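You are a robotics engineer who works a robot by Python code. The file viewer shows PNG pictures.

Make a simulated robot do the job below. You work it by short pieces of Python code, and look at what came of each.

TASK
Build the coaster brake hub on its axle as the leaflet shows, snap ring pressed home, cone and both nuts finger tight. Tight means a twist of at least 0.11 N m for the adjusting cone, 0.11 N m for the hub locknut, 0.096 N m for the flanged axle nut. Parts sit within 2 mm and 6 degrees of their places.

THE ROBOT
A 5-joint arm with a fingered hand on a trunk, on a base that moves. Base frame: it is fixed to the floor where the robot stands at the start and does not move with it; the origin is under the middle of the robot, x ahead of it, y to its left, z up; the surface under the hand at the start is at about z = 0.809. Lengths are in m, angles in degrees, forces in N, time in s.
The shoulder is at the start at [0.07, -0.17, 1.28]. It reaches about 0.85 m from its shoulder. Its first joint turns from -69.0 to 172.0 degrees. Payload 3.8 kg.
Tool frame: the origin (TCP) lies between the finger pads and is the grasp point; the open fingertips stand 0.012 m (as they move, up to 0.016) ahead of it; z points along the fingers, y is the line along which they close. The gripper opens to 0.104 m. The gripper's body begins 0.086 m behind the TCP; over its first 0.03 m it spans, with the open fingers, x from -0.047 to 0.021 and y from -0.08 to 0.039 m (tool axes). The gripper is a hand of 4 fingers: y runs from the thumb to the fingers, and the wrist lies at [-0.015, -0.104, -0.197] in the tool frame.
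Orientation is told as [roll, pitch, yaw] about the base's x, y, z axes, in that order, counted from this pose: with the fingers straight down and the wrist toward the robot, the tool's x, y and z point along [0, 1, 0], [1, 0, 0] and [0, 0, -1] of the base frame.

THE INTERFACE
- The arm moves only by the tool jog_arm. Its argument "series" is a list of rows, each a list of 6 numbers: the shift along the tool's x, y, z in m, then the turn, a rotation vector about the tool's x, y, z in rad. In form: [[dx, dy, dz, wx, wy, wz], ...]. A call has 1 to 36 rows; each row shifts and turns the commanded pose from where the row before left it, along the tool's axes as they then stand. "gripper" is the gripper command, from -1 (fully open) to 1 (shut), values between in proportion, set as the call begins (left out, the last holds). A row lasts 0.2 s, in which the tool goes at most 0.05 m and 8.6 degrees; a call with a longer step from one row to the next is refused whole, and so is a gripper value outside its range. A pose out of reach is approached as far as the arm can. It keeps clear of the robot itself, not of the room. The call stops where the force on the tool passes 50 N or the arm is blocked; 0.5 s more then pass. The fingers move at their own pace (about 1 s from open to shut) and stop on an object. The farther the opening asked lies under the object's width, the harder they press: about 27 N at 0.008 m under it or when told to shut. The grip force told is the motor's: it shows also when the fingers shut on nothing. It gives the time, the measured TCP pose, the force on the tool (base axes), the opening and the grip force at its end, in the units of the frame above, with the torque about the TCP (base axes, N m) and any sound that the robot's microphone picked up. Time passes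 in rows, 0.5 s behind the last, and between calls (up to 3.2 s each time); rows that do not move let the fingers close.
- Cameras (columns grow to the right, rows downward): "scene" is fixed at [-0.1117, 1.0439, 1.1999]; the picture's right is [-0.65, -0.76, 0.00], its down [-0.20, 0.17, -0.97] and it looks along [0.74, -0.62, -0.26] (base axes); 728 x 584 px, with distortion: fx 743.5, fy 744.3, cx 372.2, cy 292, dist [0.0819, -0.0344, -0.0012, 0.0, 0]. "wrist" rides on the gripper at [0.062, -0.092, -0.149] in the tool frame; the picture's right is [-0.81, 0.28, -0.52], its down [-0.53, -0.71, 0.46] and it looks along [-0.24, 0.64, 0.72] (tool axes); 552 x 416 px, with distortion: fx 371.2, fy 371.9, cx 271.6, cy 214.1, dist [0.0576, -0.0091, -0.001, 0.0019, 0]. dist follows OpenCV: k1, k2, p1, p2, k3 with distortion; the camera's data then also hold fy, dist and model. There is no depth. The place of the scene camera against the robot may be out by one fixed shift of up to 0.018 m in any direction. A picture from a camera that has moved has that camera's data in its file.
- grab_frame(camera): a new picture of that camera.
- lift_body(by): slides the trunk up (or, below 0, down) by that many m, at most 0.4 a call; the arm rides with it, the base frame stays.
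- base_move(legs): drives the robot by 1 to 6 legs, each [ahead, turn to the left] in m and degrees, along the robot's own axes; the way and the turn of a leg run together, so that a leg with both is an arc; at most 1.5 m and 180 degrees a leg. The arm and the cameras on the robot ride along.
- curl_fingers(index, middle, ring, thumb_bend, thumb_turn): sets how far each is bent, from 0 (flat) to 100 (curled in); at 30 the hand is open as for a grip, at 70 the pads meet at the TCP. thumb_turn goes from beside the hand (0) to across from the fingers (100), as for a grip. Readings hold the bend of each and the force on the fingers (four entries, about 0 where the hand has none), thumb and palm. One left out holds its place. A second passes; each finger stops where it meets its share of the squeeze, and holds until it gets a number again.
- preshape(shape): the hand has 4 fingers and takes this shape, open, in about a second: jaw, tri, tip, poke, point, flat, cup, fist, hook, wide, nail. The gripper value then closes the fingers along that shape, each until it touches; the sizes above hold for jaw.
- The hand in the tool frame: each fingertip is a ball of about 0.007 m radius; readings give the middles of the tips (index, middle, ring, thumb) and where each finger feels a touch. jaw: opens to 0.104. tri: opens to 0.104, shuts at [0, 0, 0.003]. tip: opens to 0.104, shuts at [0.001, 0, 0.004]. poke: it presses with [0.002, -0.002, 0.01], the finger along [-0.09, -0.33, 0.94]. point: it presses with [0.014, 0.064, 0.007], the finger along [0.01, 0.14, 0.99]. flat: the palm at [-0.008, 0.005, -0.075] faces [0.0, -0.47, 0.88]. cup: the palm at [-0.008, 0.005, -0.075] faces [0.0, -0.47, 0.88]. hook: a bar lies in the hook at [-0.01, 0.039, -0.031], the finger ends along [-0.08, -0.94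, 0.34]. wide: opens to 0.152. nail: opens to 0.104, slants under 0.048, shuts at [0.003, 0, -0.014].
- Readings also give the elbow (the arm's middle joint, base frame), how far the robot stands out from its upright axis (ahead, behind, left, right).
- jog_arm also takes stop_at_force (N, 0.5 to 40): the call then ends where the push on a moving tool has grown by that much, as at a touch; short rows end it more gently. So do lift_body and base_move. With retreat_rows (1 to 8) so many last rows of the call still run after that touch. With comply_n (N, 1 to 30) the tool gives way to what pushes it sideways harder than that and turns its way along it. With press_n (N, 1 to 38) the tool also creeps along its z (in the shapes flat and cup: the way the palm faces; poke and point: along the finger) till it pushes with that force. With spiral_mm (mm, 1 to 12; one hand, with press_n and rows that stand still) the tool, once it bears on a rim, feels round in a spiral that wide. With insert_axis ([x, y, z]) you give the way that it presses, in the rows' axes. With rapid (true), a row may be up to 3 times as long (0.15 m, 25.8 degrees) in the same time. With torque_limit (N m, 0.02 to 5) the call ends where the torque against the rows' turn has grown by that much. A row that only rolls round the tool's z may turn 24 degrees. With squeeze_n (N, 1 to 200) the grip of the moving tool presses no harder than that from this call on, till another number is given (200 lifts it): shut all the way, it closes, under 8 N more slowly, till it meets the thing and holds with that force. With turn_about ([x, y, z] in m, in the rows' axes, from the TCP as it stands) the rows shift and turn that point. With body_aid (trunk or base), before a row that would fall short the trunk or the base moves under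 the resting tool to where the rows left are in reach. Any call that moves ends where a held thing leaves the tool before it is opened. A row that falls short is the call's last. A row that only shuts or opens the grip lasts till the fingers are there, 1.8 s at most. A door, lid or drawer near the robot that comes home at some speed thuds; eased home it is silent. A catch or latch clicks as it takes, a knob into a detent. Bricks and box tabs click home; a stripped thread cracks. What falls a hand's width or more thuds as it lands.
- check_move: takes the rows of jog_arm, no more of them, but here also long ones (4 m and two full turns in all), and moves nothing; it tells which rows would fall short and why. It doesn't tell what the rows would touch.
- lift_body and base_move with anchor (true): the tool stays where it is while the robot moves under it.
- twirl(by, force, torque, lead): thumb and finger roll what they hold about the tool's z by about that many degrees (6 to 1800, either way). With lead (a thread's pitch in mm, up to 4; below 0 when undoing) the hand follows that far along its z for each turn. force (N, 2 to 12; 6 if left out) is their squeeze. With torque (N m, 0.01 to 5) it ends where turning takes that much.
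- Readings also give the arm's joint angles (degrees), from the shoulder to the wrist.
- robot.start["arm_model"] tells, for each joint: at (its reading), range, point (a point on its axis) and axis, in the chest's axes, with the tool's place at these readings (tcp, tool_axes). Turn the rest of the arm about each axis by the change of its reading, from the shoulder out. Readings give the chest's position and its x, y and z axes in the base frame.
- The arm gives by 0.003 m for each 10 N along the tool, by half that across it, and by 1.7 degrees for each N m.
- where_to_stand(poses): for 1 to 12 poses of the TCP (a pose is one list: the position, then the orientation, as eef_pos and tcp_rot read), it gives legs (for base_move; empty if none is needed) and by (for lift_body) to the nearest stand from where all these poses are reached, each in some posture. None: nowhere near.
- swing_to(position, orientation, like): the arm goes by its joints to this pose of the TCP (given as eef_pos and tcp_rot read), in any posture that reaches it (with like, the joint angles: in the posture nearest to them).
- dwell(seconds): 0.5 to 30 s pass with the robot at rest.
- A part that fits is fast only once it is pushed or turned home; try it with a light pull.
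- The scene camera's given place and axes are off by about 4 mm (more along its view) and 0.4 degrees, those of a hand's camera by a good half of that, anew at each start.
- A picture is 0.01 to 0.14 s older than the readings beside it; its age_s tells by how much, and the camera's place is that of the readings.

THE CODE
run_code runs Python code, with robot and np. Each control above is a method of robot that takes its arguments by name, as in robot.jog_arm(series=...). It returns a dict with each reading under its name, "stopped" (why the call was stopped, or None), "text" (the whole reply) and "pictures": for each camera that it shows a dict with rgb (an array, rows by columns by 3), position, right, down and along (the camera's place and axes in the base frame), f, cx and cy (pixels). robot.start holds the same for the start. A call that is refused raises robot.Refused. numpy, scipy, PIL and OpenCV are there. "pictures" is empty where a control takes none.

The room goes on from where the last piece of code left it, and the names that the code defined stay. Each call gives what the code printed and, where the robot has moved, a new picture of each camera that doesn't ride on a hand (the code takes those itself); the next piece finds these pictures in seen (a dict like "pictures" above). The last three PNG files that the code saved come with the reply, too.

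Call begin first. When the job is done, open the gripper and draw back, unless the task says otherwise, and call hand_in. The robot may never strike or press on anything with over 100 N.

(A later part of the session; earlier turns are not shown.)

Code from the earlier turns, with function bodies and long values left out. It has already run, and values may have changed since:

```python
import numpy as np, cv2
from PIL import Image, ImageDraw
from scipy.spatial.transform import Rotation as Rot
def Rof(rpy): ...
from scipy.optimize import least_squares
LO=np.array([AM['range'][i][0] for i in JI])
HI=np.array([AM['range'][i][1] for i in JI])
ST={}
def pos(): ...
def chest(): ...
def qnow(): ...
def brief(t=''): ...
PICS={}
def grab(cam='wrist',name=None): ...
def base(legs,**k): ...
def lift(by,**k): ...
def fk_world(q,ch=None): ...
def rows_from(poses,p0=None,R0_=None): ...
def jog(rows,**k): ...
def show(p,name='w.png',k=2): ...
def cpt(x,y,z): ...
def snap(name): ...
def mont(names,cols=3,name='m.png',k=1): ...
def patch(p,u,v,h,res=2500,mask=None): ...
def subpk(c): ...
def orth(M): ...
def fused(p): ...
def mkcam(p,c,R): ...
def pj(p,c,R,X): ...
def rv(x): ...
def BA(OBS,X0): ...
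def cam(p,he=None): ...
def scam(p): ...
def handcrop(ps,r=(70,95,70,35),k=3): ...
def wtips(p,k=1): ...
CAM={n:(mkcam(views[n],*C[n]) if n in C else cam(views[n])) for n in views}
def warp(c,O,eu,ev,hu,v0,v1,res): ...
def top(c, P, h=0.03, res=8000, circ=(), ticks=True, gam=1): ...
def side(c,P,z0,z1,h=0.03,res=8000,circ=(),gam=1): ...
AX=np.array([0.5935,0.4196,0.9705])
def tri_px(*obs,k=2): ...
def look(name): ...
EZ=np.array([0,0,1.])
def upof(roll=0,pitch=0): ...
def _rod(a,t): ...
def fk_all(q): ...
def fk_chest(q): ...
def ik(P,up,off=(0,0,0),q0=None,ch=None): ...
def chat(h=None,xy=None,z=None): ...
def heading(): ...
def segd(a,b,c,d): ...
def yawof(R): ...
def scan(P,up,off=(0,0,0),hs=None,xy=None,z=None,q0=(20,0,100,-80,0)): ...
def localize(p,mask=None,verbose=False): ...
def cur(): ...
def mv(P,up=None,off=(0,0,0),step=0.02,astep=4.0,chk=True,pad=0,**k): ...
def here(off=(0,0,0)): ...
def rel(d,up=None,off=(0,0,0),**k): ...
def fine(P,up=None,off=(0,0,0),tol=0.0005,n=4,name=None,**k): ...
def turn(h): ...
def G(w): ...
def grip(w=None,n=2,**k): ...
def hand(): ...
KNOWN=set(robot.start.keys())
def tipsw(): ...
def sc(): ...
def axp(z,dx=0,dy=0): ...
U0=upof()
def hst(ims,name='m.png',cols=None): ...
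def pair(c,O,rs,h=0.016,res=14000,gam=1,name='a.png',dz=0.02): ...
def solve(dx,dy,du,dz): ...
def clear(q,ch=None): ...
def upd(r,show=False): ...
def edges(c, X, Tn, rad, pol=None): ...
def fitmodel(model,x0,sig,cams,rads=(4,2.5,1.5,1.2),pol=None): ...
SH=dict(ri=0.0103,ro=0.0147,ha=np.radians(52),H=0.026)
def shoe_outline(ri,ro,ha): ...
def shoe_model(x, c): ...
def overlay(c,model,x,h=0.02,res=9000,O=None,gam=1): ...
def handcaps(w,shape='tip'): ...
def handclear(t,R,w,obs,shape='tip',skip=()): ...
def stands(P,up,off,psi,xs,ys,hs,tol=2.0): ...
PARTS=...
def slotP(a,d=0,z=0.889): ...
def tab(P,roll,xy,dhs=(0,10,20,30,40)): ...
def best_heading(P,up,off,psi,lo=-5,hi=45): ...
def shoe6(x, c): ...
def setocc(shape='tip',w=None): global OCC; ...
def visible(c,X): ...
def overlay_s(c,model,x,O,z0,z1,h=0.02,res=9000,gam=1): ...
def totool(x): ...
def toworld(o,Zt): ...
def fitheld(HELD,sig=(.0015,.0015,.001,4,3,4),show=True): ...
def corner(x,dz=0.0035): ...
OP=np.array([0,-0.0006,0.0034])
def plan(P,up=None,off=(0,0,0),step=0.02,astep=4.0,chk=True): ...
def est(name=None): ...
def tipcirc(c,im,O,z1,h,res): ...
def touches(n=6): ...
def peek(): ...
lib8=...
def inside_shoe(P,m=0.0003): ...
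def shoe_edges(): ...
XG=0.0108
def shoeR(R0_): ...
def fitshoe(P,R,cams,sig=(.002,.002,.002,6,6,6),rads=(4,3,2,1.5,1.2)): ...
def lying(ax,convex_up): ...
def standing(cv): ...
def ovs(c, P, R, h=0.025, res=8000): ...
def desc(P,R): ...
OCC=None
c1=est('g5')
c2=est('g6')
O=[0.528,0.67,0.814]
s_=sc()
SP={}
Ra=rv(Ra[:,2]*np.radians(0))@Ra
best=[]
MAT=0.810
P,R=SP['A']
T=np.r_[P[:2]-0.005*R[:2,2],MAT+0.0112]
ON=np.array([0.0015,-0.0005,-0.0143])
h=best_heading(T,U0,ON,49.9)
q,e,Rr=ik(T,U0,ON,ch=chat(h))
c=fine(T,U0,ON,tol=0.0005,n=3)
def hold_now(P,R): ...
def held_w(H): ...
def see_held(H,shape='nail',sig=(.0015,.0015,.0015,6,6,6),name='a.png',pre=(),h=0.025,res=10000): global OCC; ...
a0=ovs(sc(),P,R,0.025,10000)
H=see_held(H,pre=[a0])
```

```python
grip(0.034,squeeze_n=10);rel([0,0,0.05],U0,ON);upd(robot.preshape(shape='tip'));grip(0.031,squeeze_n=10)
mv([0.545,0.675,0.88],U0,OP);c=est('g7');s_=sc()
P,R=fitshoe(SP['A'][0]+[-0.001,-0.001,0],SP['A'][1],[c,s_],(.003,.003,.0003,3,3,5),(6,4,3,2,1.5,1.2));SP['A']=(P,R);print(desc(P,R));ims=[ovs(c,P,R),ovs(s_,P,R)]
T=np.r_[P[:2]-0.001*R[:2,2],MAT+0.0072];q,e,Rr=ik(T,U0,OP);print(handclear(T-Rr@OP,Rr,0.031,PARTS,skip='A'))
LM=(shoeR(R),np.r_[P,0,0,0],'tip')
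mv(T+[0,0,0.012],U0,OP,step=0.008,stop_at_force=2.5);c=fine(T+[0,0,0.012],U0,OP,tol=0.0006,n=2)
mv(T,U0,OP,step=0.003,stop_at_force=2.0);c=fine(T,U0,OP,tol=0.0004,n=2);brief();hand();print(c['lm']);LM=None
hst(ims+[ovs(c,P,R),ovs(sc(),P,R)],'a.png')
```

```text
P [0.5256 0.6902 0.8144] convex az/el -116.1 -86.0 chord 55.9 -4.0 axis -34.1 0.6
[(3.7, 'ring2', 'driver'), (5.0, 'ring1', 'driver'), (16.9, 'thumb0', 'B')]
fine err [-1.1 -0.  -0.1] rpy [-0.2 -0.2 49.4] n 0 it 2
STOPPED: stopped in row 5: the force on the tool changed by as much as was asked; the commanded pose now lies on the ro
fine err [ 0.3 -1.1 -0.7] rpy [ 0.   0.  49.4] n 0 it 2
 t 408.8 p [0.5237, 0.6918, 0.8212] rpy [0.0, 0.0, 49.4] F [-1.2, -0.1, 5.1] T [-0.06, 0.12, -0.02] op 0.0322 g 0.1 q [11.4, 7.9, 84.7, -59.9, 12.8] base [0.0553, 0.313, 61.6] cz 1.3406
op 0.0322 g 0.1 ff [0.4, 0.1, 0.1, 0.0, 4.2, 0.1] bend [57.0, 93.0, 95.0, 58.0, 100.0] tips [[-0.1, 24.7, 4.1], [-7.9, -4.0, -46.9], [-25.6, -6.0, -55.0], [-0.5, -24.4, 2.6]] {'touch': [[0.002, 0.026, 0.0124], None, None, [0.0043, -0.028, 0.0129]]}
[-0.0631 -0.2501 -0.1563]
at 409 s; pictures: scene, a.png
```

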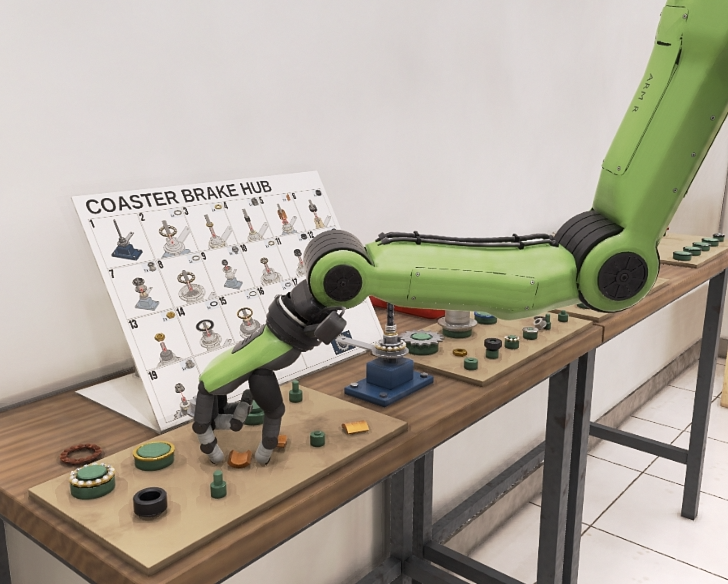

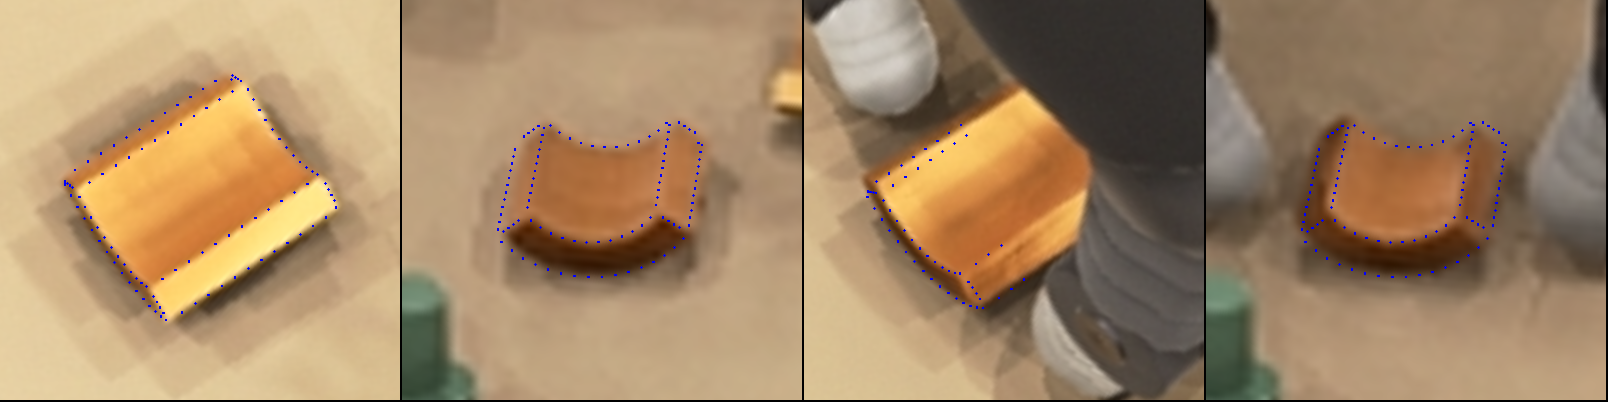

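```python
rel([0,0,0.05],U0,OP,step=0.01);mv(cpt(0.55,-0.17,1.02),U0,OP);brief()
def drive(xy,h):
    c=np.array(ST['robot x, y, heading'][:2])*0.5+chest()[0][:2]*0.5;d=np.array(xy)-c;L=np.linalg.norm(d);a=np.degrees(np.arctan2(d[1],d[0]));h0=heading()
    if a>60 or a<-120: a=(a+360)%360-180;L=-L
    assert pos()[2]>0.995
    r=base([[0,a-h0],[L,0],[0,h-a]]);brief('drive')
    return r
P,R=SP['C'];T=np.r_[P[:2],0.819]
for xy in ((0.03,0.44),(0.01,0.46),(0.0,0.50)):
    for roll in (40,): tab(T,roll,xy,(10,20,30))
tab(slotP(159.8,0.005),-55,(0.03,0.44),(10,20,30));tab(slotP(39.8,-0.007),48,(0.0,0.64),(10,20,30));tab(slotP(279.8,0.005),48,(0.12,0.06),(10,20,30))
```

```text
t 412.5 p [0.469, 0.7173, 1.0237] rpy [0.1, -0.1, 58.0] F [-0.6, -0.2, -0.5] T [0.01, 0.02, 0.01] op 0.0311 g 0.0 q [22.2, 2.1, 113.5, -98.6, 3.2] base [0.0553, 0.313, 61.6] cz 1.3406
roll 40 xy (0.03, 0.44) b 12.6 d 0.492
    23 -14.3 [-11.0, -6.0, 99.0, -36.0, 47.0] (0.038, 'wrist-table')
    33 -10.4 [-16.0, 6.0, 103.0, -35.0, 62.0] (0.037, 'wrist-table')
    43 -4.2 [-23.0, 20.0, 105.0, -31.0, 77.0] (0.034, 'wrist-table')
roll 40 xy (0.01, 0.46) b 9.9 d 0.508
    20 -17.2 [-9.0, -5.0, 97.0, -36.0, 48.0] (0.04, 'wrist-table')
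    30 -13.8 [-13.0, 6.0, 101.0, -35.0, 62.0] (0.038, 'wrist-table')
    40 -8.3 [-20.0, 19.0, 103.0, -32.0, 78.0] (0.036, 'wrist-table')
roll 40 xy (0.0, 0.5) b 5.3 d 0.512
    15 -21.9 [-8.0, -6.0, 96.0, -36.0, 47.0] (0.042, 'wrist-table')
    25 -18.7 [-12.0, 6.0, 100.0, -36.0, 62.0] (0.04, 'wrist-table')
    35 -13.5 [-19.0, 19.0, 102.0, -32.0, 77.0] (0.038, 'wrist-table')
roll -55 xy (0.03, 0.44) b -1.6 d 0.549
    8 62.3 [-5.0, -16.0, 102.0, -35.0, -85.0] (0.083, 'wrist-axle')
    18 66.2 [-9.0, -2.0, 108.0, -36.0, -70.0] (0.083, 'wrist-axle')
    28 72.2 [-16.0, 14.0, 112.0, -34.0, -52.0] (0.082, 'wrist-axle')
roll 48 xy (0.0, 0.64) b -20.1 d 0.635
    -10 -53.1 [9.0, -2.0, 87.0, -39.0, 59.0] (0.073, 'wrist-axle')
    0 -52.0 [4.0, 10.0, 93.0, -40.0, 74.0] (0.073, 'wrist-axle')
    10 -49.4 [-5.0, 25.0, 97.0, -38.0, 91.0] (0.073, 'wrist-axle')
roll 48 xy (0.12, 0.06) b 35.9 d 0.588
    46 3.5 [2.0, -3.0, 96.0, -40.0, 58.0] (0.088, 'wrist-table')
    56 5.7 [-4.0, 10.0, 101.0, -40.0, 73.0] (0.088, 'wrist-table')
    66 10.1 [-12.0, 26.0, 104.0, -37.0, 92.0] (0.088, 'wrist-table')
at 413 s; pictures: scene
```

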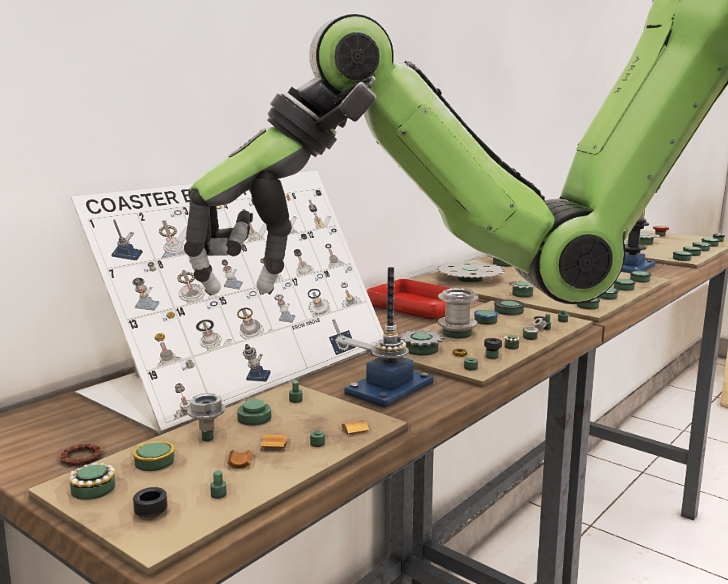

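```python
PARTS['block']=(AX[0],AX[1],0.033,0.842);PARTS['plate']=(AX[0],AX[1],0.062,0.816);PARTS['A']=(*SP['A'][0][:2],0.017,0.82)
drive((0.0,0.56),18)
upd(robot.preshape(shape='nail'));grip(0.020,squeeze_n=20);hand()
Q=np.array([0.555,0.565,0.83]);U=upof(30)
q,e,Rr=ik(Q,U,ON);print(yawof(Rr),handclear(Q-[0,0,0.011]-Rr@ON,Rr,0.02,PARTS,'nail'))
U2=upof(-35);q,e,Rr=ik(Q,U2,ON,q0=(5,0,90,-40,-60));print(yawof(Rr),q,handclear(Q-[0,0,0.011]-Rr@ON,Rr,0.02,PARTS,'nail'))
```

```text
NEW stops so far 1
STOPPED: stopped in leg 3: the robot was blocked (the scanner: something stands in the base's way); the commanded pose 
drive t 424.8 p [0.1251, 0.0085, 1.0227] rpy [0.2, -0.1, -63.4] F [-0.3, -0.9, 0.0] T [0.0, -0.01, -0.01] op 0.0311 g 0.1 q [22.2, 2.0, 113.5, -98.6, 3.2] base [-0.0041, 0.5694, -60.4] cz 1.3416
NEW stops so far 1
NEW stops so far 1
op 0.0196 g 0.0 ff [0.0, 0.0, 0.1, 0.0, 0.0, 0.0] bend [72.0, 93.0, 95.0, 50.0, 100.0] tips [[2.7, 16.7, -13.3], [-8.1, -3.9, -47.2], [-25.6, -6.0, -55.0], [2.1, -18.1, -15.0]] {}
-76.97019912894878 [(-8.0, 'ring1', 'C'), (-4.9, 'ring0', 'C'), (-2.9, 'ring2', 'C')]
-151.59313429671374 [ 23.7012 -22.      27.8904 -76.6117  79.065 ] [(-9.0, 'middle2', 'C'), (-9.0, 'ring2', 'C'), (-8.0, 'middle1', 'C')]
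at 429 s; pictures: scene
```

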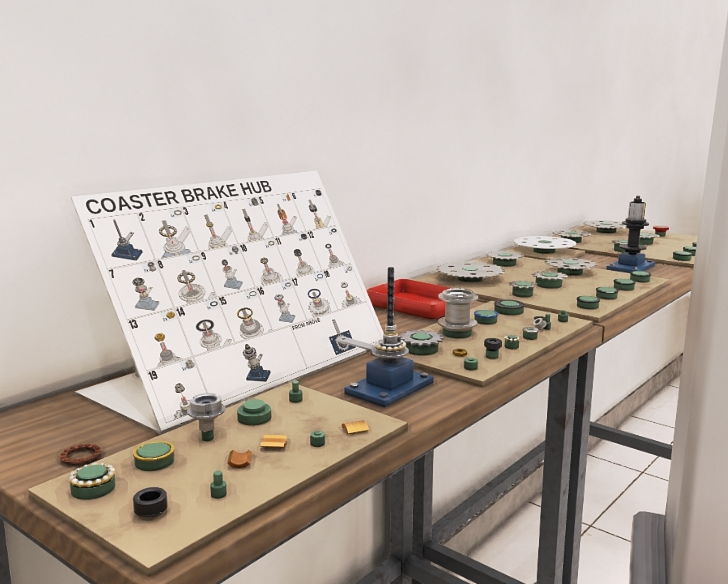

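```python
KNOWN.add('stops so far')
print(ST['text'])
r=base([[0,-17],[0.2,0]]);print(r['stopped']);brief()
r=base([[0,165]]);print(r['stopped']);brief()
p=grab(name='room1');a=[p['rgb']]
mv(cpt(0.45,-0.157,1.05),upof(0,-20),OP,chk=False);p=grab(name='room2');a.append(p['rgb']);hst(a,'a.png')
```

```text
time: 428.6
eef_pos: [0.1251, 0.0085, 1.0227]
tcp_rot: [0.2, -0.1, -63.4]
ft_force: [0.6, -0.6, -0.6]
mean force: [-0.01, 0.07, 0.01]
ft_torque: [0.02, 0.0, -0.03]
opening: 0.0196
grip_force: 0.0
shape: nail
bend: [72.0, 93.0, 95.0, 50.0, 100.0]
finger forces: [0.0, 0.0, 0.1, 0.0, 0.0, 0.0]
fingertips: [[0.0027, 0.0167, -0.0133], [-0.0081, -0.0039, -0.0472], [-0.0256, -0.006, -0.055], [0.0021, -0.0181, -0.015]]
joint angles: [22.2, 2.0, 0.0, 113.5, 0.0, -98.6, 3.2]
elbow: [-0.0513, 0.2865, 1.0394]
joints allow a turn about the tool's z of: [0.0, 0.0]
trunk travel left (down, up): [-0.793, 0.147]
robot x, y, heading: [-0.0041, 0.5694, -60.4]
stands out: [0.611, 0.272, 0.309, 0.309]
chest position: [-0.0035, 0.5706, 1.3416]
chest axes: [[0.4985, -0.8669, 0.0], [0.8669, 0.4985, 0.0001], [-0.0001, -0.0001, 1.0]]
stops so far: 1
None
 t 431.8 p [0.0015, -0.2006, 1.024] rpy [0.1, -0.2, -80.3] F [-0.5, 0.1, 0.1] T [0.01, 0.0, -0.01] op 0.0196 g 0.1 q [22.2, 2.0, 113.4, -98.6, 3.2] base [0.0401, 0.3748, -76.8] cz 1.3401
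None
 t 438.9 p [0.2178, 0.9227, 1.0229] rpy [0.1, -0.1, 86.0] F [-0.2, 0.1, -0.3] T [0.01, -0.01, -0.04] op 0.0196 g 0.1 q [22.2, 2.0, 113.4, -98.6, 3.2] base [0.04, 0.3759, 89.3] cz 1.3401
Traceback (most recent call last):
  File "code65", line 7, in <module>
    mv(cpt(0.45,-0.157,1.05),upof(0,-20),OP,chk=False);p=grab(name='room2');a.append(p['rgb']);hst(a,'a.png')
    ~~^^^^^^^^^^^^^^^^^^^^^^^^^^^^^^^^^^^^^^^^^^^^^^^^
  File "code53", line 5, in plan
    rows=_plan0(P,up,off,step,astep,chk);EST['goal']=(np.array(P,float),np.array(off,float),np.linalg.norm(np.array(P)-here(off)),EST.get('time')==ST['time']);return rows
Exception: unreachable [ -1.3   0.6 143.  -86.    0.6] 0.0503
at 439 s; pictures: scene
```

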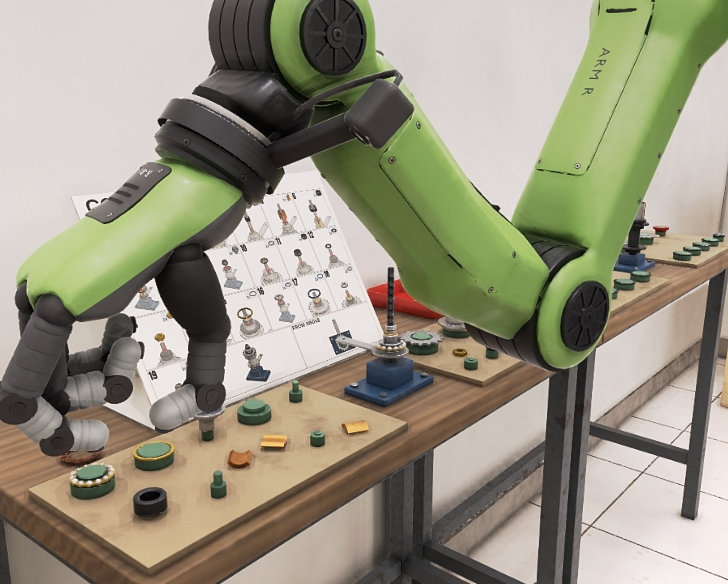

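```python
show(PICS['room1'],'a.png',1.6);c=cam(PICS['room1'])
s_=sc();ims=[ovs(s_,here(ON),None,0.035,12000)]
hst(ims,'b.png')
```

```text
at 439 s; pictures: a.png, b.png
```

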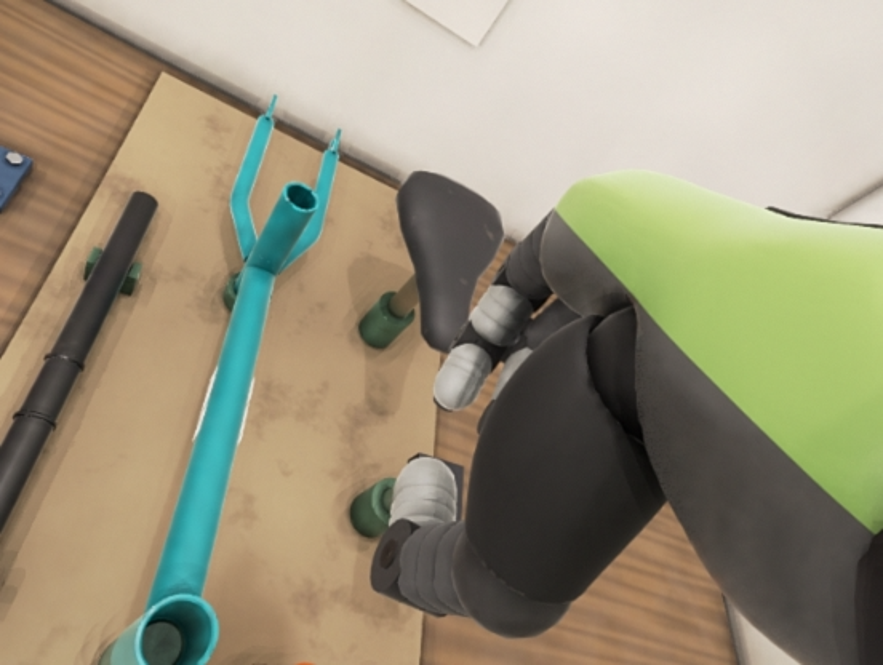

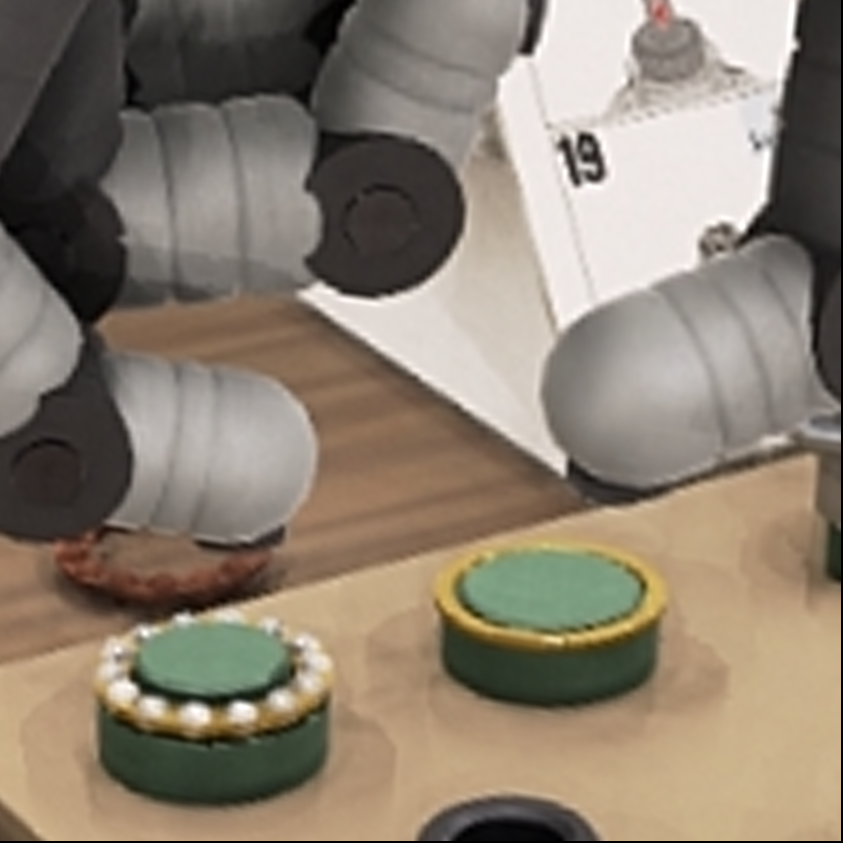

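```python
lift(0.14);mv(cpt(0.47,-0.157,1.12),U0,OP,chk=False);brief()
p=snap('room2');c=cam(p)
g=warp(c,np.array([0.2,0.95,0.804]),np.array([0,-1.,0]),np.array([1.,0,0]),0.35,-0.35,0.35,1200)
im=Image.fromarray(g);d=ImageDraw.Draw(im)
for x in np.arange(-0.1,0.56,0.1):
    for y in np.arange(0.6,1.31,0.1):
        u,v=(0.35-(y-0.95))*1200,(0.35-(x-0.2))*1200;d.ellipse([u-2,v-2,u+2,v+2],fill=(255,0,0));d.text((u+3,v),'%.1f,%.1f'%(x,y),fill=(255,0,0))
hst([p['rgb'],np.array(im)],'a.png')
```

```text
t 442.6 p [0.2057, 0.8424, 1.1252] rpy [0.0, -0.2, 88.4] F [0.2, 0.0, -1.0] T [0.01, 0.0, -0.01] op 0.0196 g 0.1 q [6.9, 0.6, 126.7, -96.5, 1.1] base [0.04, 0.3759, 89.2] cz 1.481
at 443 s; pictures: scene, a.png
```

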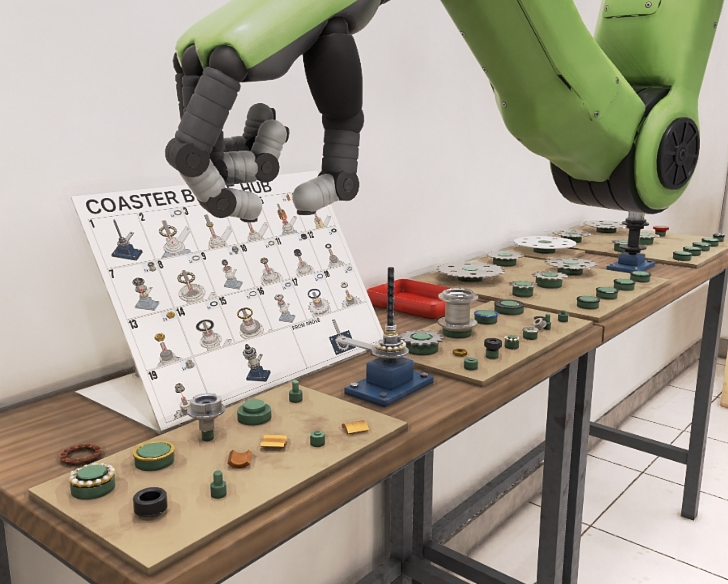

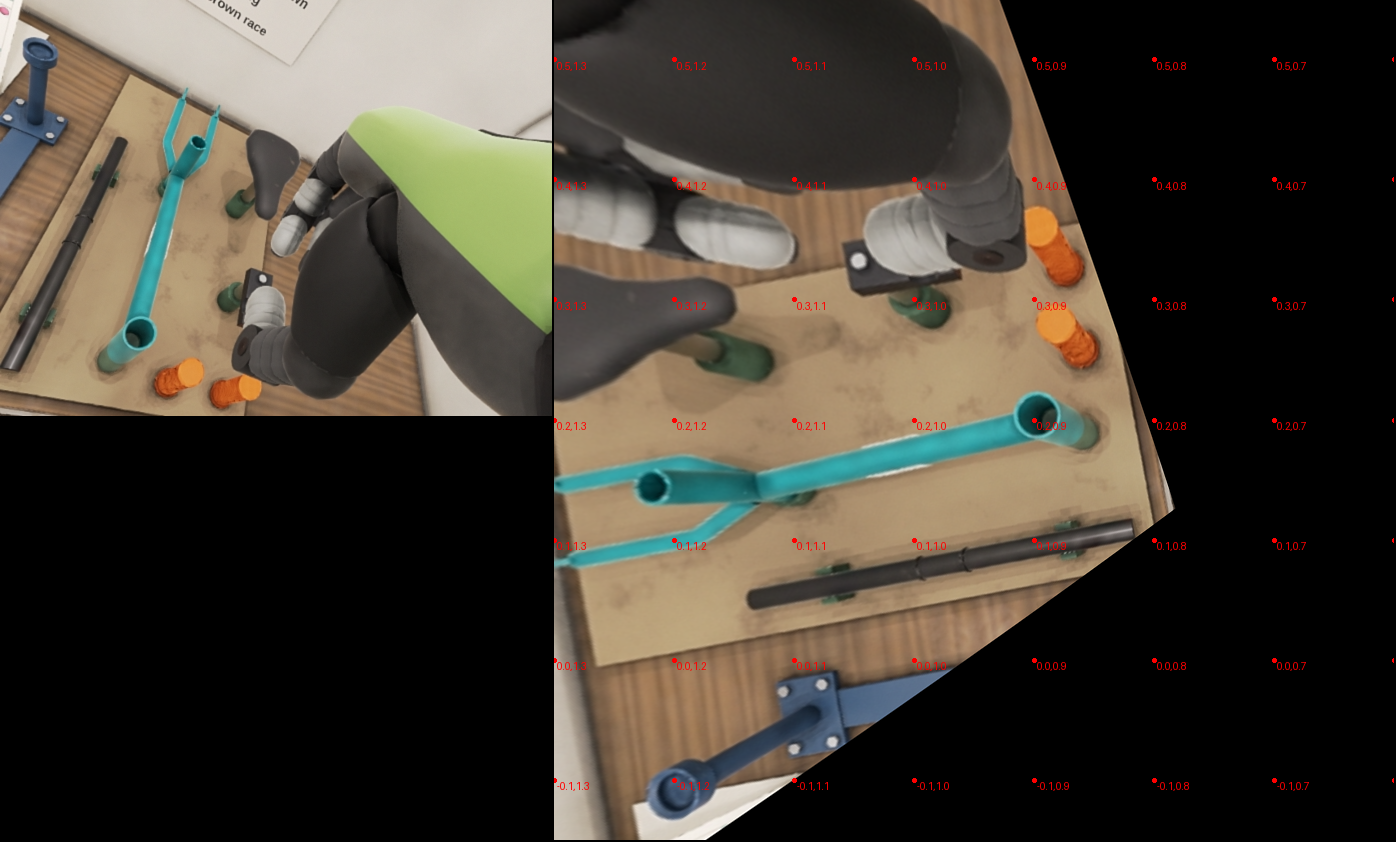

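```python
turn(30);mv(cpt(0.53,-0.157,1.16),U0,OP);lift(1.34-chest()[0][2]);brief()
def rng(P,roll,xy,off=ON,zs=(1.14,1.2,1.26,1.34,1.42),dhs=range(5,70,5)):
    b=np.degrees(np.arctan2(P[1]-xy[1],P[0]-xy[0]));out=[]
    for z in zs:
        q0=(0,0,100,-60,roll*1.5)
        for dh in dhs:
            ch=chat(b+dh,xy,z);q,e,R=ik(P,upof(roll),off,q0,ch)
            if e<1e-3:
                q0=q
                if q[1]>-7 and (np.minimum(q-LO,HI-q).min()>3) and clear(q,ch)[0]>0.015: out.append((round(float(yawof(R)),1),z,round(b+dh),q.round().astype(int).tolist()))
    out.sort();print('roll',roll,'xy',xy,'b %.0f'%b,'min',out[0] if out else None,'max',out[-1] if out else None);return out
for xy in ((0.02,0.44),(-0.05,0.43)):
    for roll in (35,45,55,65): o=rng(slotP(39.8,-0.007),roll,xy)
```

```text
t 450.0 p [0.5804, 0.501, 1.0237] rpy [0.0, -0.1, 29.2] F [0.9, 0.0, 0.3] T [0.04, -0.02, 0.01] op 0.0196 g 0.0 q [19.8, 0.3, 117.7, -100.5, 0.4] base [0.0448, 0.3724, 29.9] cz 1.3407
roll 35 xy (0.02, 0.44) b -2 min (-61.3, 1.2, 48, [-15, 52, 132, -109, 140]) max (54.9, 1.34, 63, [-52, 72, 67, 46, 100])
roll 45 xy (0.02, 0.44) b -2 min (-52.9, 1.14, 43, [-15, 57, 140, -101, 140]) max (45.5, 1.34, 63, [-47, 66, 62, 51, 108])
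roll 55 xy (0.02, 0.44) b -2 min (-37.0, 1.42, 8, [3, -4, 72, -12, 63]) max (58.9, 1.26, 63, [-48, 74, 56, 74, 114])
roll 65 xy (0.02, 0.44) b -2 min (-40.4, 1.34, 8, [-2, -5, 88, -16, 69]) max (65.0, 1.2, 63, [-45, 77, 50, 89, 121])
roll 35 xy (-0.05, 0.43) b -1 min (-71.7, 1.26, 54, [-11, 50, 110, -102, 147]) max (14.4, 1.42, 64, [-35, 54, 60, 18, 112])
roll 45 xy (-0.05, 0.43) b -1 min (-72.6, 1.2, 54, [-15, 58, 119, -106, 158]) max (31.1, 1.34, 64, [-39, 64, 53, 46, 117])
roll 55 xy (-0.05, 0.43) b -1 min (-73.9, 1.14, 54, [-17, 66, 126, -110, 169]) max (42.6, 1.26, 64, [-38, 70, 46, 69, 123])
roll 65 xy (-0.05, 0.43) b -1 min (-41.4, 1.42, 4, [20, -7, 40, 9, 68]) max (36.5, 1.26, 64, [-32, 65, 40, 74, 129])
at 450 s; pictures: scene
```

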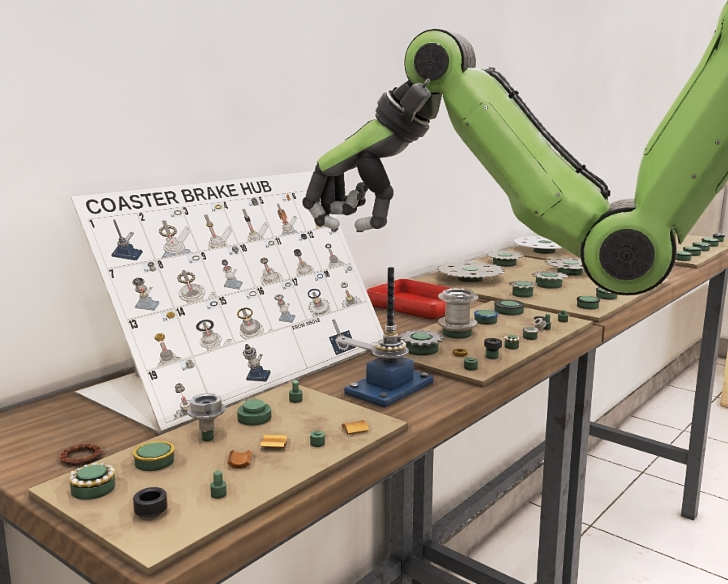

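```python
lib9=r'''
def RR(roll,psi,pitch=0): return Rof([roll,pitch,psi])
def ik6(P,R,off,h,xy,q0,z0):
    A=_rod(EZ,np.radians(h));P=np.array(P,float)
    def f(x):
        p,Q=fk_chest(x[:5]);E=(A@Q)@R.T;e=np.array([E[2,1]-E[1,2],E[0,2]-E[2,0],E[1,0]-E[0,1]])*0.5
        return np.r_[(np.r_[xy,x[5]/100]+A@(p+Q@off)-P)*10,e,0.2*(3-np.trace(E))]
    lo=np.r_[LO+3,112];hi=np.r_[HI-3,146];lo[1]=-7
    s=least_squares(f,np.clip(np.r_[q0,z0*100],lo+.1,hi-.1),bounds=(lo,hi),xtol=1e-6,ftol=1e-8,max_nfev=40)
    return s.x[:5],s.x[5]/100,np.linalg.norm(s.fun)
def find(P,R,off,xy=None,dhs=range(5,66,3),n=3,quiet=False):
    xy=chest()[0][:2] if xy is None else np.array(xy,float);b=np.degrees(np.arctan2(P[1]-xy[1],P[0]-xy[0]));out=[];up=R.T@EZ;roll=np.degrees(np.arcsin(up[0]))
    for dh in dhs:
        h=round(b+dh)
        q,z,e=ik6(P,R,np.array(off),h,xy,(0,dh-17,100,-60,roll*1.4+(dh-17)*1.7),1.3)
        if e>2e-3: continue
        ch=chat(h,xy,z);cl=clear(q,ch);q2,e2,R2=ik(np.array(P)+[0,0,0.01],up,off,q,ch);sens=(yawof(R2)-yawof(R)+180)%360-180
        m=np.minimum(q-LO,HI-q).min()
        if cl[0]>0.01: out.append((round(float(abs(sens)+0.1*max(0,15-m)+2*abs(z-1.32)+0.2*max(0,-2-q[1])+(5 if e2>2e-3 else 0)),2),h,round(float(z),3),q.round(1),round(float(sens),2),cl))
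    out.sort(key=lambda t:t[0])
    if not quiet:
        for o in out[:n]:print('   ',o)
        if not out:print('    none')
    return out
def jpath(q1,chk=True,obs=None,w=0.03,shape='nail',zmin=0.83):
    qa=qnow();n=int(np.ceil(np.abs(q1-qa).max()/1.0))+1;Q=[qa+(q1-qa)*s for s in np.linspace(0,1,n+1)];poses=[];last=fk_world(qa);p0,R0w=last;worst=(9,'');hw=(99,)
    t,Rm=cur();dp=t-p0;dR=Rm@R0w.T
    for i,q in enumerate(Q[1:]):
        p,R=fk_world(q)
        if i==len(Q)-2 or np.linalg.norm(p-last[0])>0.012 or np.degrees(Rot.from_matrix(last[1].T@R).magnitude())>2.6:
            poses.append((p+dp,dR@R));last=(p,R);worst=min(worst,clear(q));hw=min(hw,handclear(p,R,w,PARTS if obs is None else obs,shape)[0])
            if p[2]<zmin: raise Exception('too low %s'%p)
    if chk and (worst[0]<0.008 or hw[0]<5): raise Exception('clearance %s %s'%(worst,hw))
    return rows_from(poses,t,Rm)
def jmv(q1,**k):
    rows=jpath(np.array(q1,float),**k)
    for i in range(0,len(rows),36):
        r=jog(rows[i:i+36])
        if r['stopped']:break
    return r
'''
open('lib9.py','w').write(lib9);exec(lib9)
import time;t0=time.time()
PC=np.r_[SP['C'][0][:2],0.819];PB=np.r_[SP['B'][0][:2],0.822];PA=np.r_[SP['A'][0][:2],0.822]
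for xy in (None,(-0.04,0.38)):
    print('base',xy)
    for nm,P,ro,ps in (('C+30',PC,30,-18),('s160',slotP(159.8,0.005),-60,69.8),('s280',slotP(279.8,0.005),50,9.8),('s40',slotP(39.8,-0.007),45,-50.2),('B+30',PB,30,-43),('B-45',PB,-45,137),('A-25',PA,-25,56),('Cend',PC,0,72)):
        print(nm);find(P,RR(ro,ps),ON,xy,n=1)
print(time.time()-t0)
```

```text
base None
C+30
    none
s160
    none
s280
    (1.72, 56, 1.43, array([-30.2,  42.1,  73. ,  16.1, 105.7]), 1.5, (0.071, 'wrist-table'))
s40
    none
B+30
    (9.92, 87, 1.223, array([ -22.5,   47. ,  120.3, -109.4,  154.6]), -3.79, (0.034, 'wrist-table'))
B-45
    (2.26, 93, 1.416, array([-35.1,  42. ,  64.8,  26.2, -17.4]), 2.07, (0.012, 'cam-table'))
A-25
    (1.47, 74, 1.155, array([  2. ,  34.4, 123.8, -97.5,  17.2]), -1.14, (0.017, 'upper-table'))
Cend
    (3.6, 85, 1.396, array([-46.8,  48.6,  90.6, -11. ,  58.6]), 3.45, (0.047, 'fore-axle'))
base (-0.04, 0.38)
C+30
    (1.31, 52, 1.133, array([ -1.5,  32.4, 128.5, -91.7,  91.7]), -0.94, (0.034, 'wrist-table'))
s160
    (0.51, 27, 1.12, array([ 14.7,   9. , 124. , -72.7, -61.3]), -0.11, (0.073, 'cam-table'))
s280
    (2.0, 61, 1.408, array([-26.8,  49.2,  58.4,  25.1, 115.2]), 1.82, (0.071, 'wrist-table'))
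s40
    (1.86, 48, 1.148, array([ -5.1,  52.4, 127.1, -95.7, 132. ]), -1.51, (0.058, 'wrist-axle'))
B+30
    (3.58, 77, 1.192, array([  -8. ,   46.7,  111.9, -103.8,  137.2]), -2.94, (0.034, 'wrist-table'))
B-45
    (2.96, 89, 1.352, array([-37.3,  54.9,  64.1,  30.8,  -6.9]), 2.89, (0.012, 'cam-table'))
A-25
    (0.94, 64, 1.164, array([ 14.4,  26.5, 107.3, -86.7,   1.1]), -0.63, (0.054, 'wrist-table'))
Cend
    (8.64, 82, 1.349, array([-50.5,  64.2,  86. ,  -2.6,  72.1]), 8.59, (0.047, 'fore-axle'))
11.326876163482666
at 450 s; pictures: none, as the robot has not moved
```

```python
base([[0,-30],[-0.085,0]]);brief()
P,R=SP['C'];T=np.r_[P[:2]-0.002*R[:2,2],0.8195];Rg=RR(30,-17.9);print(handclear(T-Rg@ON,Rg,0.031,PARTS,'nail',skip='C'))
o=find(T,Rg,ON)[0]
def stage(o,zh=1.02,T=None):
    # turn the base, set the joints high up, so that only the trunk has to come down
    _,h,z,q=o[:4];turn(h);cz=chest()[0][2];need=min(1.485,max(z+zh-T[2],z+0.05))
    if need>cz+0.005: lift(need-cz)
    jmv(q,zmin=0.99);brief('staged')
stage(o,T=T);grip(0.031,squeeze_n=20)
lift(T[2]+0.04-here(ON)[2]);brief();c=est();print(here(ON),T,c['n'])
```

```text
t 453.2 p [0.4876, 0.2061, 1.022] rpy [-0.2, 0.1, -1.8] F [0.3, 0.2, -0.2] T [0.02, 0.01, -0.01] op 0.0196 g 0.0 q [19.8, 0.4, 117.6, -100.5, 0.4] base [-0.0379, 0.3773, -1.3] cz 1.3408
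[(34.0, 'ring2', 'plate'), (34.1, 'thumb0', 'pegw'), (36.0, 'palm', 'plate')]
    (1.28, 52, 1.129, array([ -0.5,  31.9, 128.9, -92.8,  90.9]), -0.9, (0.035, 'wrist-table'))
    (1.56, 55, 1.157, array([ -7.1,  36.5, 126.9, -87.1,  98.7]), -1.23, (0.035, 'wrist-table'))
    (1.94, 58, 1.178, array([-12.8,  41.2, 125.3, -83. , 106.6]), -1.66, (0.035, 'wrist-table'))
staged t 462.4 p [0.511, 0.551, 1.0177] rpy [29.9, 0.0, -17.7] F [0.0, 1.2, 0.4] T [-0.01, -0.01, 0.0] op 0.0196 g 0.0 q [-0.6, 31.8, 128.9, -92.7, 90.6] base [-0.0401, 0.3734, 51.6] cz 1.341
 t 465.6 p [0.511, 0.5504, 0.8472] rpy [30.2, 0.3, -18.0] F [0.7, -0.1, -0.3] T [0.0, 0.0, 0.01] op 0.0302 g 0.1 q [-0.6, 31.7, 128.7, -92.6, 90.8] base [-0.0401, 0.3734, 51.6] cz 1.1713
[0.509  0.5448 0.8604] [0.5096 0.5452 0.8195] 25
at 466 s; pictures: scene
```

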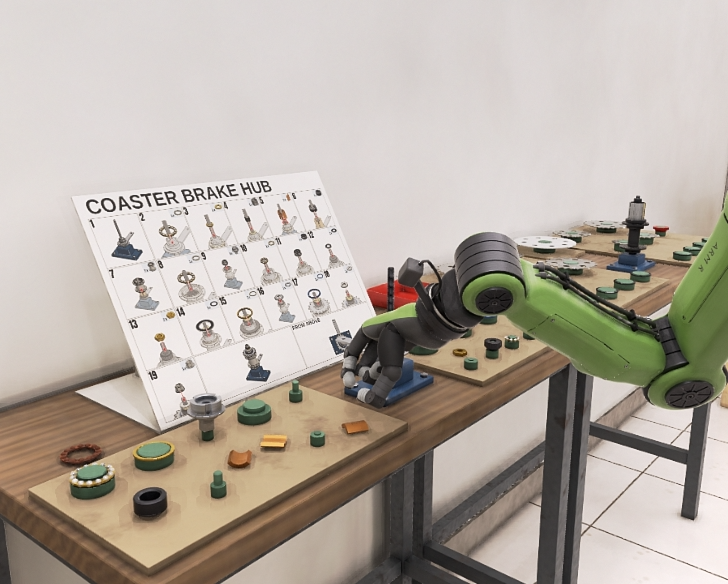

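```python
U=upof(30)
lift(T[2]+0.005-here(ON)[2],stop_at_force=3);c=fine(T+[0,0,0.004],U,ON,tol=0.0004);brief()
def mforce(n=3):
    jog([[0]*6]*n);return np.array(ST['mean force'])
for i in range(8):
    rel([0,0,-0.001],U,ON,pad=1);c=est()
    if 'touch' in ST: break
def touchavg(n=5):
    A={}
    for i in range(n):
        jog([[0]*6])
        for k,t in enumerate(ST.get('touch') or []):
            if t is not None:A.setdefault(k,[]).append(t)
    print({k:(np.mean(v,0)*1e3).round(1).tolist() for k,v in A.items()},ST['finger forces'],ST['mean force'] if 'mean force' in ST else '')
print(here(ON));hand();touchavg()
hst([ovs(c,P,R,0.025,10000),ovs(sc(),P,R,0.025,10000)],'a.png')
```

```text
fine err [ 0.5  0.6 -0.2] rpy [ 29.8  -0.1 -17.5] n 7 it 4
 t 470.5 p [0.5115, 0.5495, 0.8102] rpy [29.8, -0.1, -17.5] F [-0.4, 0.3, 0.9] T [0.05, 0.03, 0.0] op 0.0302 g 0.0 q [-0.7, 31.8, 128.8, -92.4, 90.3] base [-0.0401, 0.3734, 51.6] cz 1.1354
[0.5087 0.5454 0.8173]
op 0.0305 g 0.1 ff [0.9, 0.1, 0.0, 0.0, 1.2, 0.1] bend [70.0, 93.0, 95.0, 50.0, 100.0] tips [[2.0, 22.0, -13.7], [-8.1, -3.9, -47.2], [-25.6, -6.0, -55.0], [2.6, -23.1, -14.5]] {'touch': [[-0.0031, 0.0172, -0.006], None, None, [-0.0024, -0.0253, -0.0067]]}
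{0: [-2.9, 18.3, -7.4], 3: [-2.4, -26.3, -7.5]} [1.6, 0.1, 0.1, 0.0, 1.6, 0.1] [0.67, 0.18, 3.07]
at 477 s; pictures: scene, a.png
```

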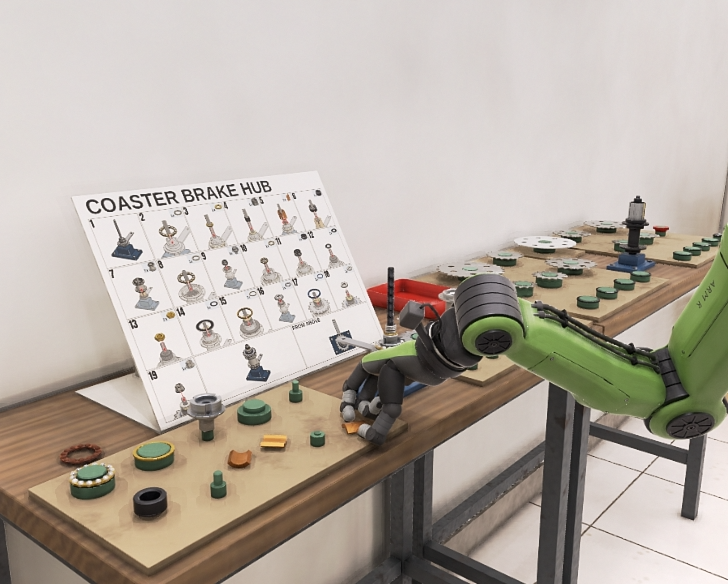

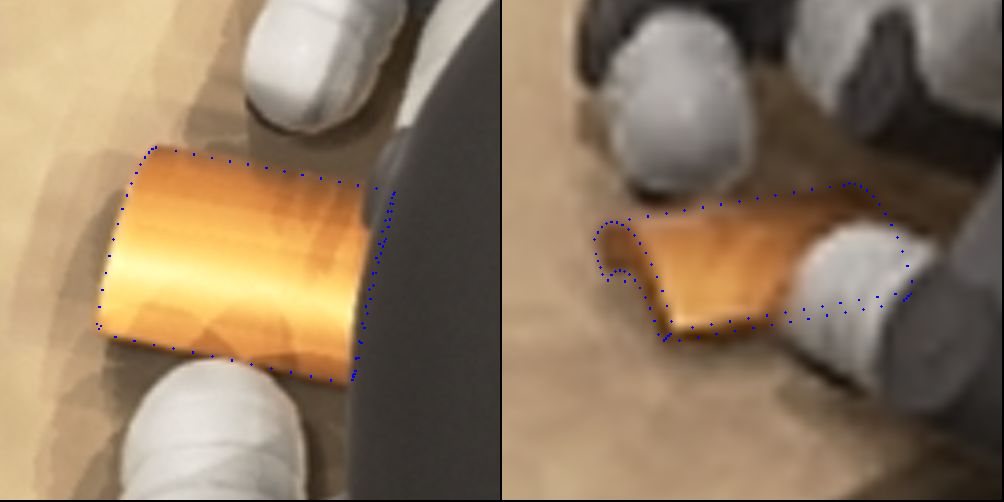

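```python
rel([0.0007,-0.0002,0.0017],U,ON,pad=1);c=est();print(here(ON),mforce(),ST.get('touch'));H=hold_now(P,R)
r=grip(None,n=2,squeeze_n=3);hand();touchavg(3);a0=ovs(sc(),P,R,0.025,10000)
if not r['stopped']:
    lift(0.006);hand();touchavg(3)
H=see_held(H,pre=[a0])
```

```text
[0.509  0.5453 0.8183] [ 0.39  0.05 -0.22] None
op 0.0169 g 2.7 ff [3.4, 0.1, 0.0, 0.0, 3.4, 0.1] bend [72.0, 96.0, 98.0, 50.0, 100.0] tips [[2.2, 16.0, -13.0], [-7.3, -4.1, -52.4], [-25.2, -6.2, -59.5], [2.6, -17.9, -14.5]] {'touch': [[0.001, 0.0118, -0.0064], None, None, [0.0005, -0.0127, -0.0069]]}
{0: [0.6, 11.0, -7.4], 3: [1.0, -13.1, -7.0]} [3.5, 0.1, 0.0, 0.1, 3.5, 0.0] [-0.09, -0.15, -0.01]
op 0.0172 g 2.5 ff [3.6, 0.0, 0.1, 0.1, 3.4, 0.0] bend [72.0, 97.0, 98.0, 50.0, 100.0] tips [[2.2, 16.0, -13.0], [-8.1, -3.6, -52.8], [-25.2, -6.2, -59.5], [2.6, -17.9, -14.5]] {'touch': [[0.0012, 0.0104, -0.0067], None, None, [0.0005, -0.0126, -0.0076]]}
{0: [1.1, 10.8, -7.2], 3: [0.9, -12.9, -7.1]} [3.5, 0.0, 0.0, 0.0, 3.5, 0.1] [0.13, -0.32, 0.09]
P [0.5097 0.5478 0.8211] convex az/el 6.1 87.6 chord -19.9 -2.1 axis 70.2 -1.0
in hand [  2.0343  -0.7447 -10.3189] turned [-0.9 -1.   1.6]
at 482 s; pictures: scene, a.png
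```

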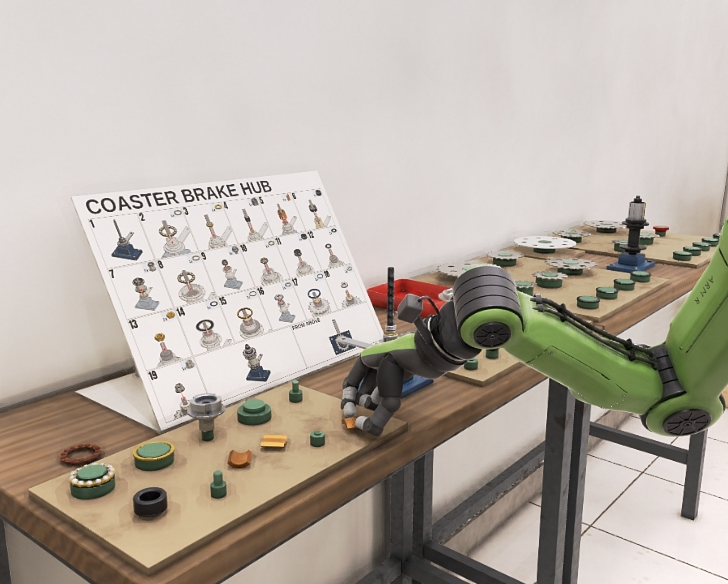

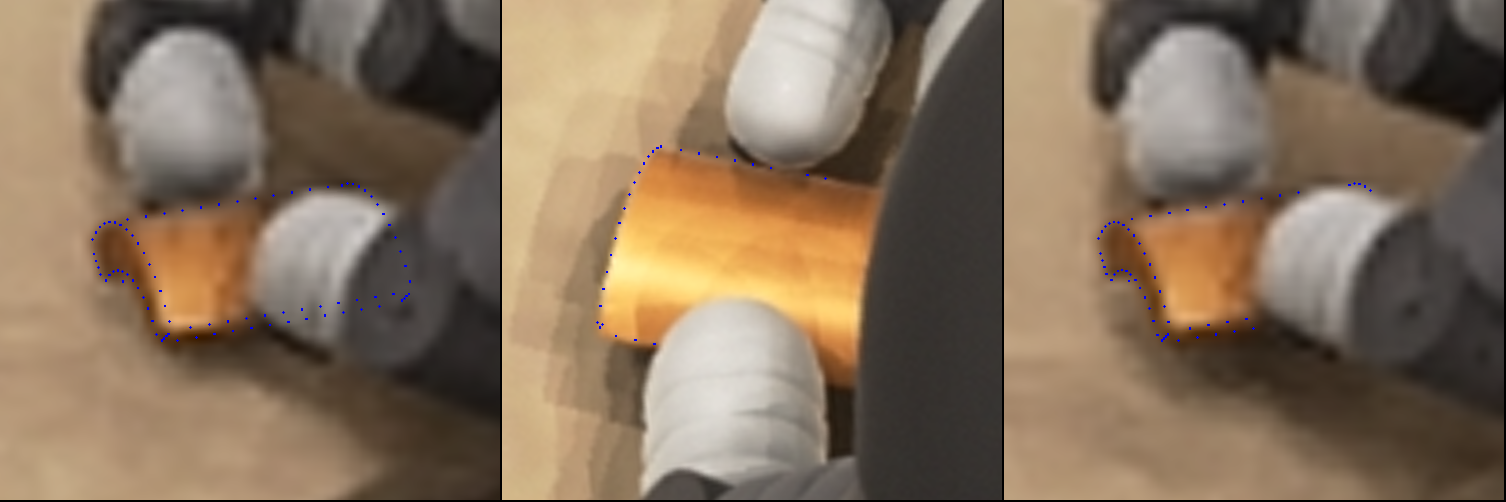

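```python
upd(robot.dwell(seconds=25));hand();touchavg(3);H=see_held(H)
```

```text
op 0.0172 g 3.2 ff [3.6, 0.0, 0.1, 0.1, 3.5, 0.0] bend [72.0, 97.0, 98.0, 50.0, 100.0] tips [[2.2, 16.0, -13.0], [-8.1, -3.6, -52.8], [-25.2, -6.2, -59.5], [2.6, -17.9, -14.5]] {'touch': [[0.0012, 0.0107, -0.0071], None, None, [0.0008, -0.0127, -0.0069]]}
{0: [1.0, 11.2, -7.0], 3: [1.0, -13.2, -7.1]} [3.4, 0.0, 0.0, 0.1, 3.6, 0.1] [0.66, -0.62, -0.64]
P [0.5097 0.5477 0.8209] convex az/el -13.1 88.0 chord -20.1 -2.0 axis 69.9 -0.2
in hand [  1.9802  -0.8036 -10.2219] turned [-0.3  0.8  0.1]
at 508 s; pictures: scene, a.png
```

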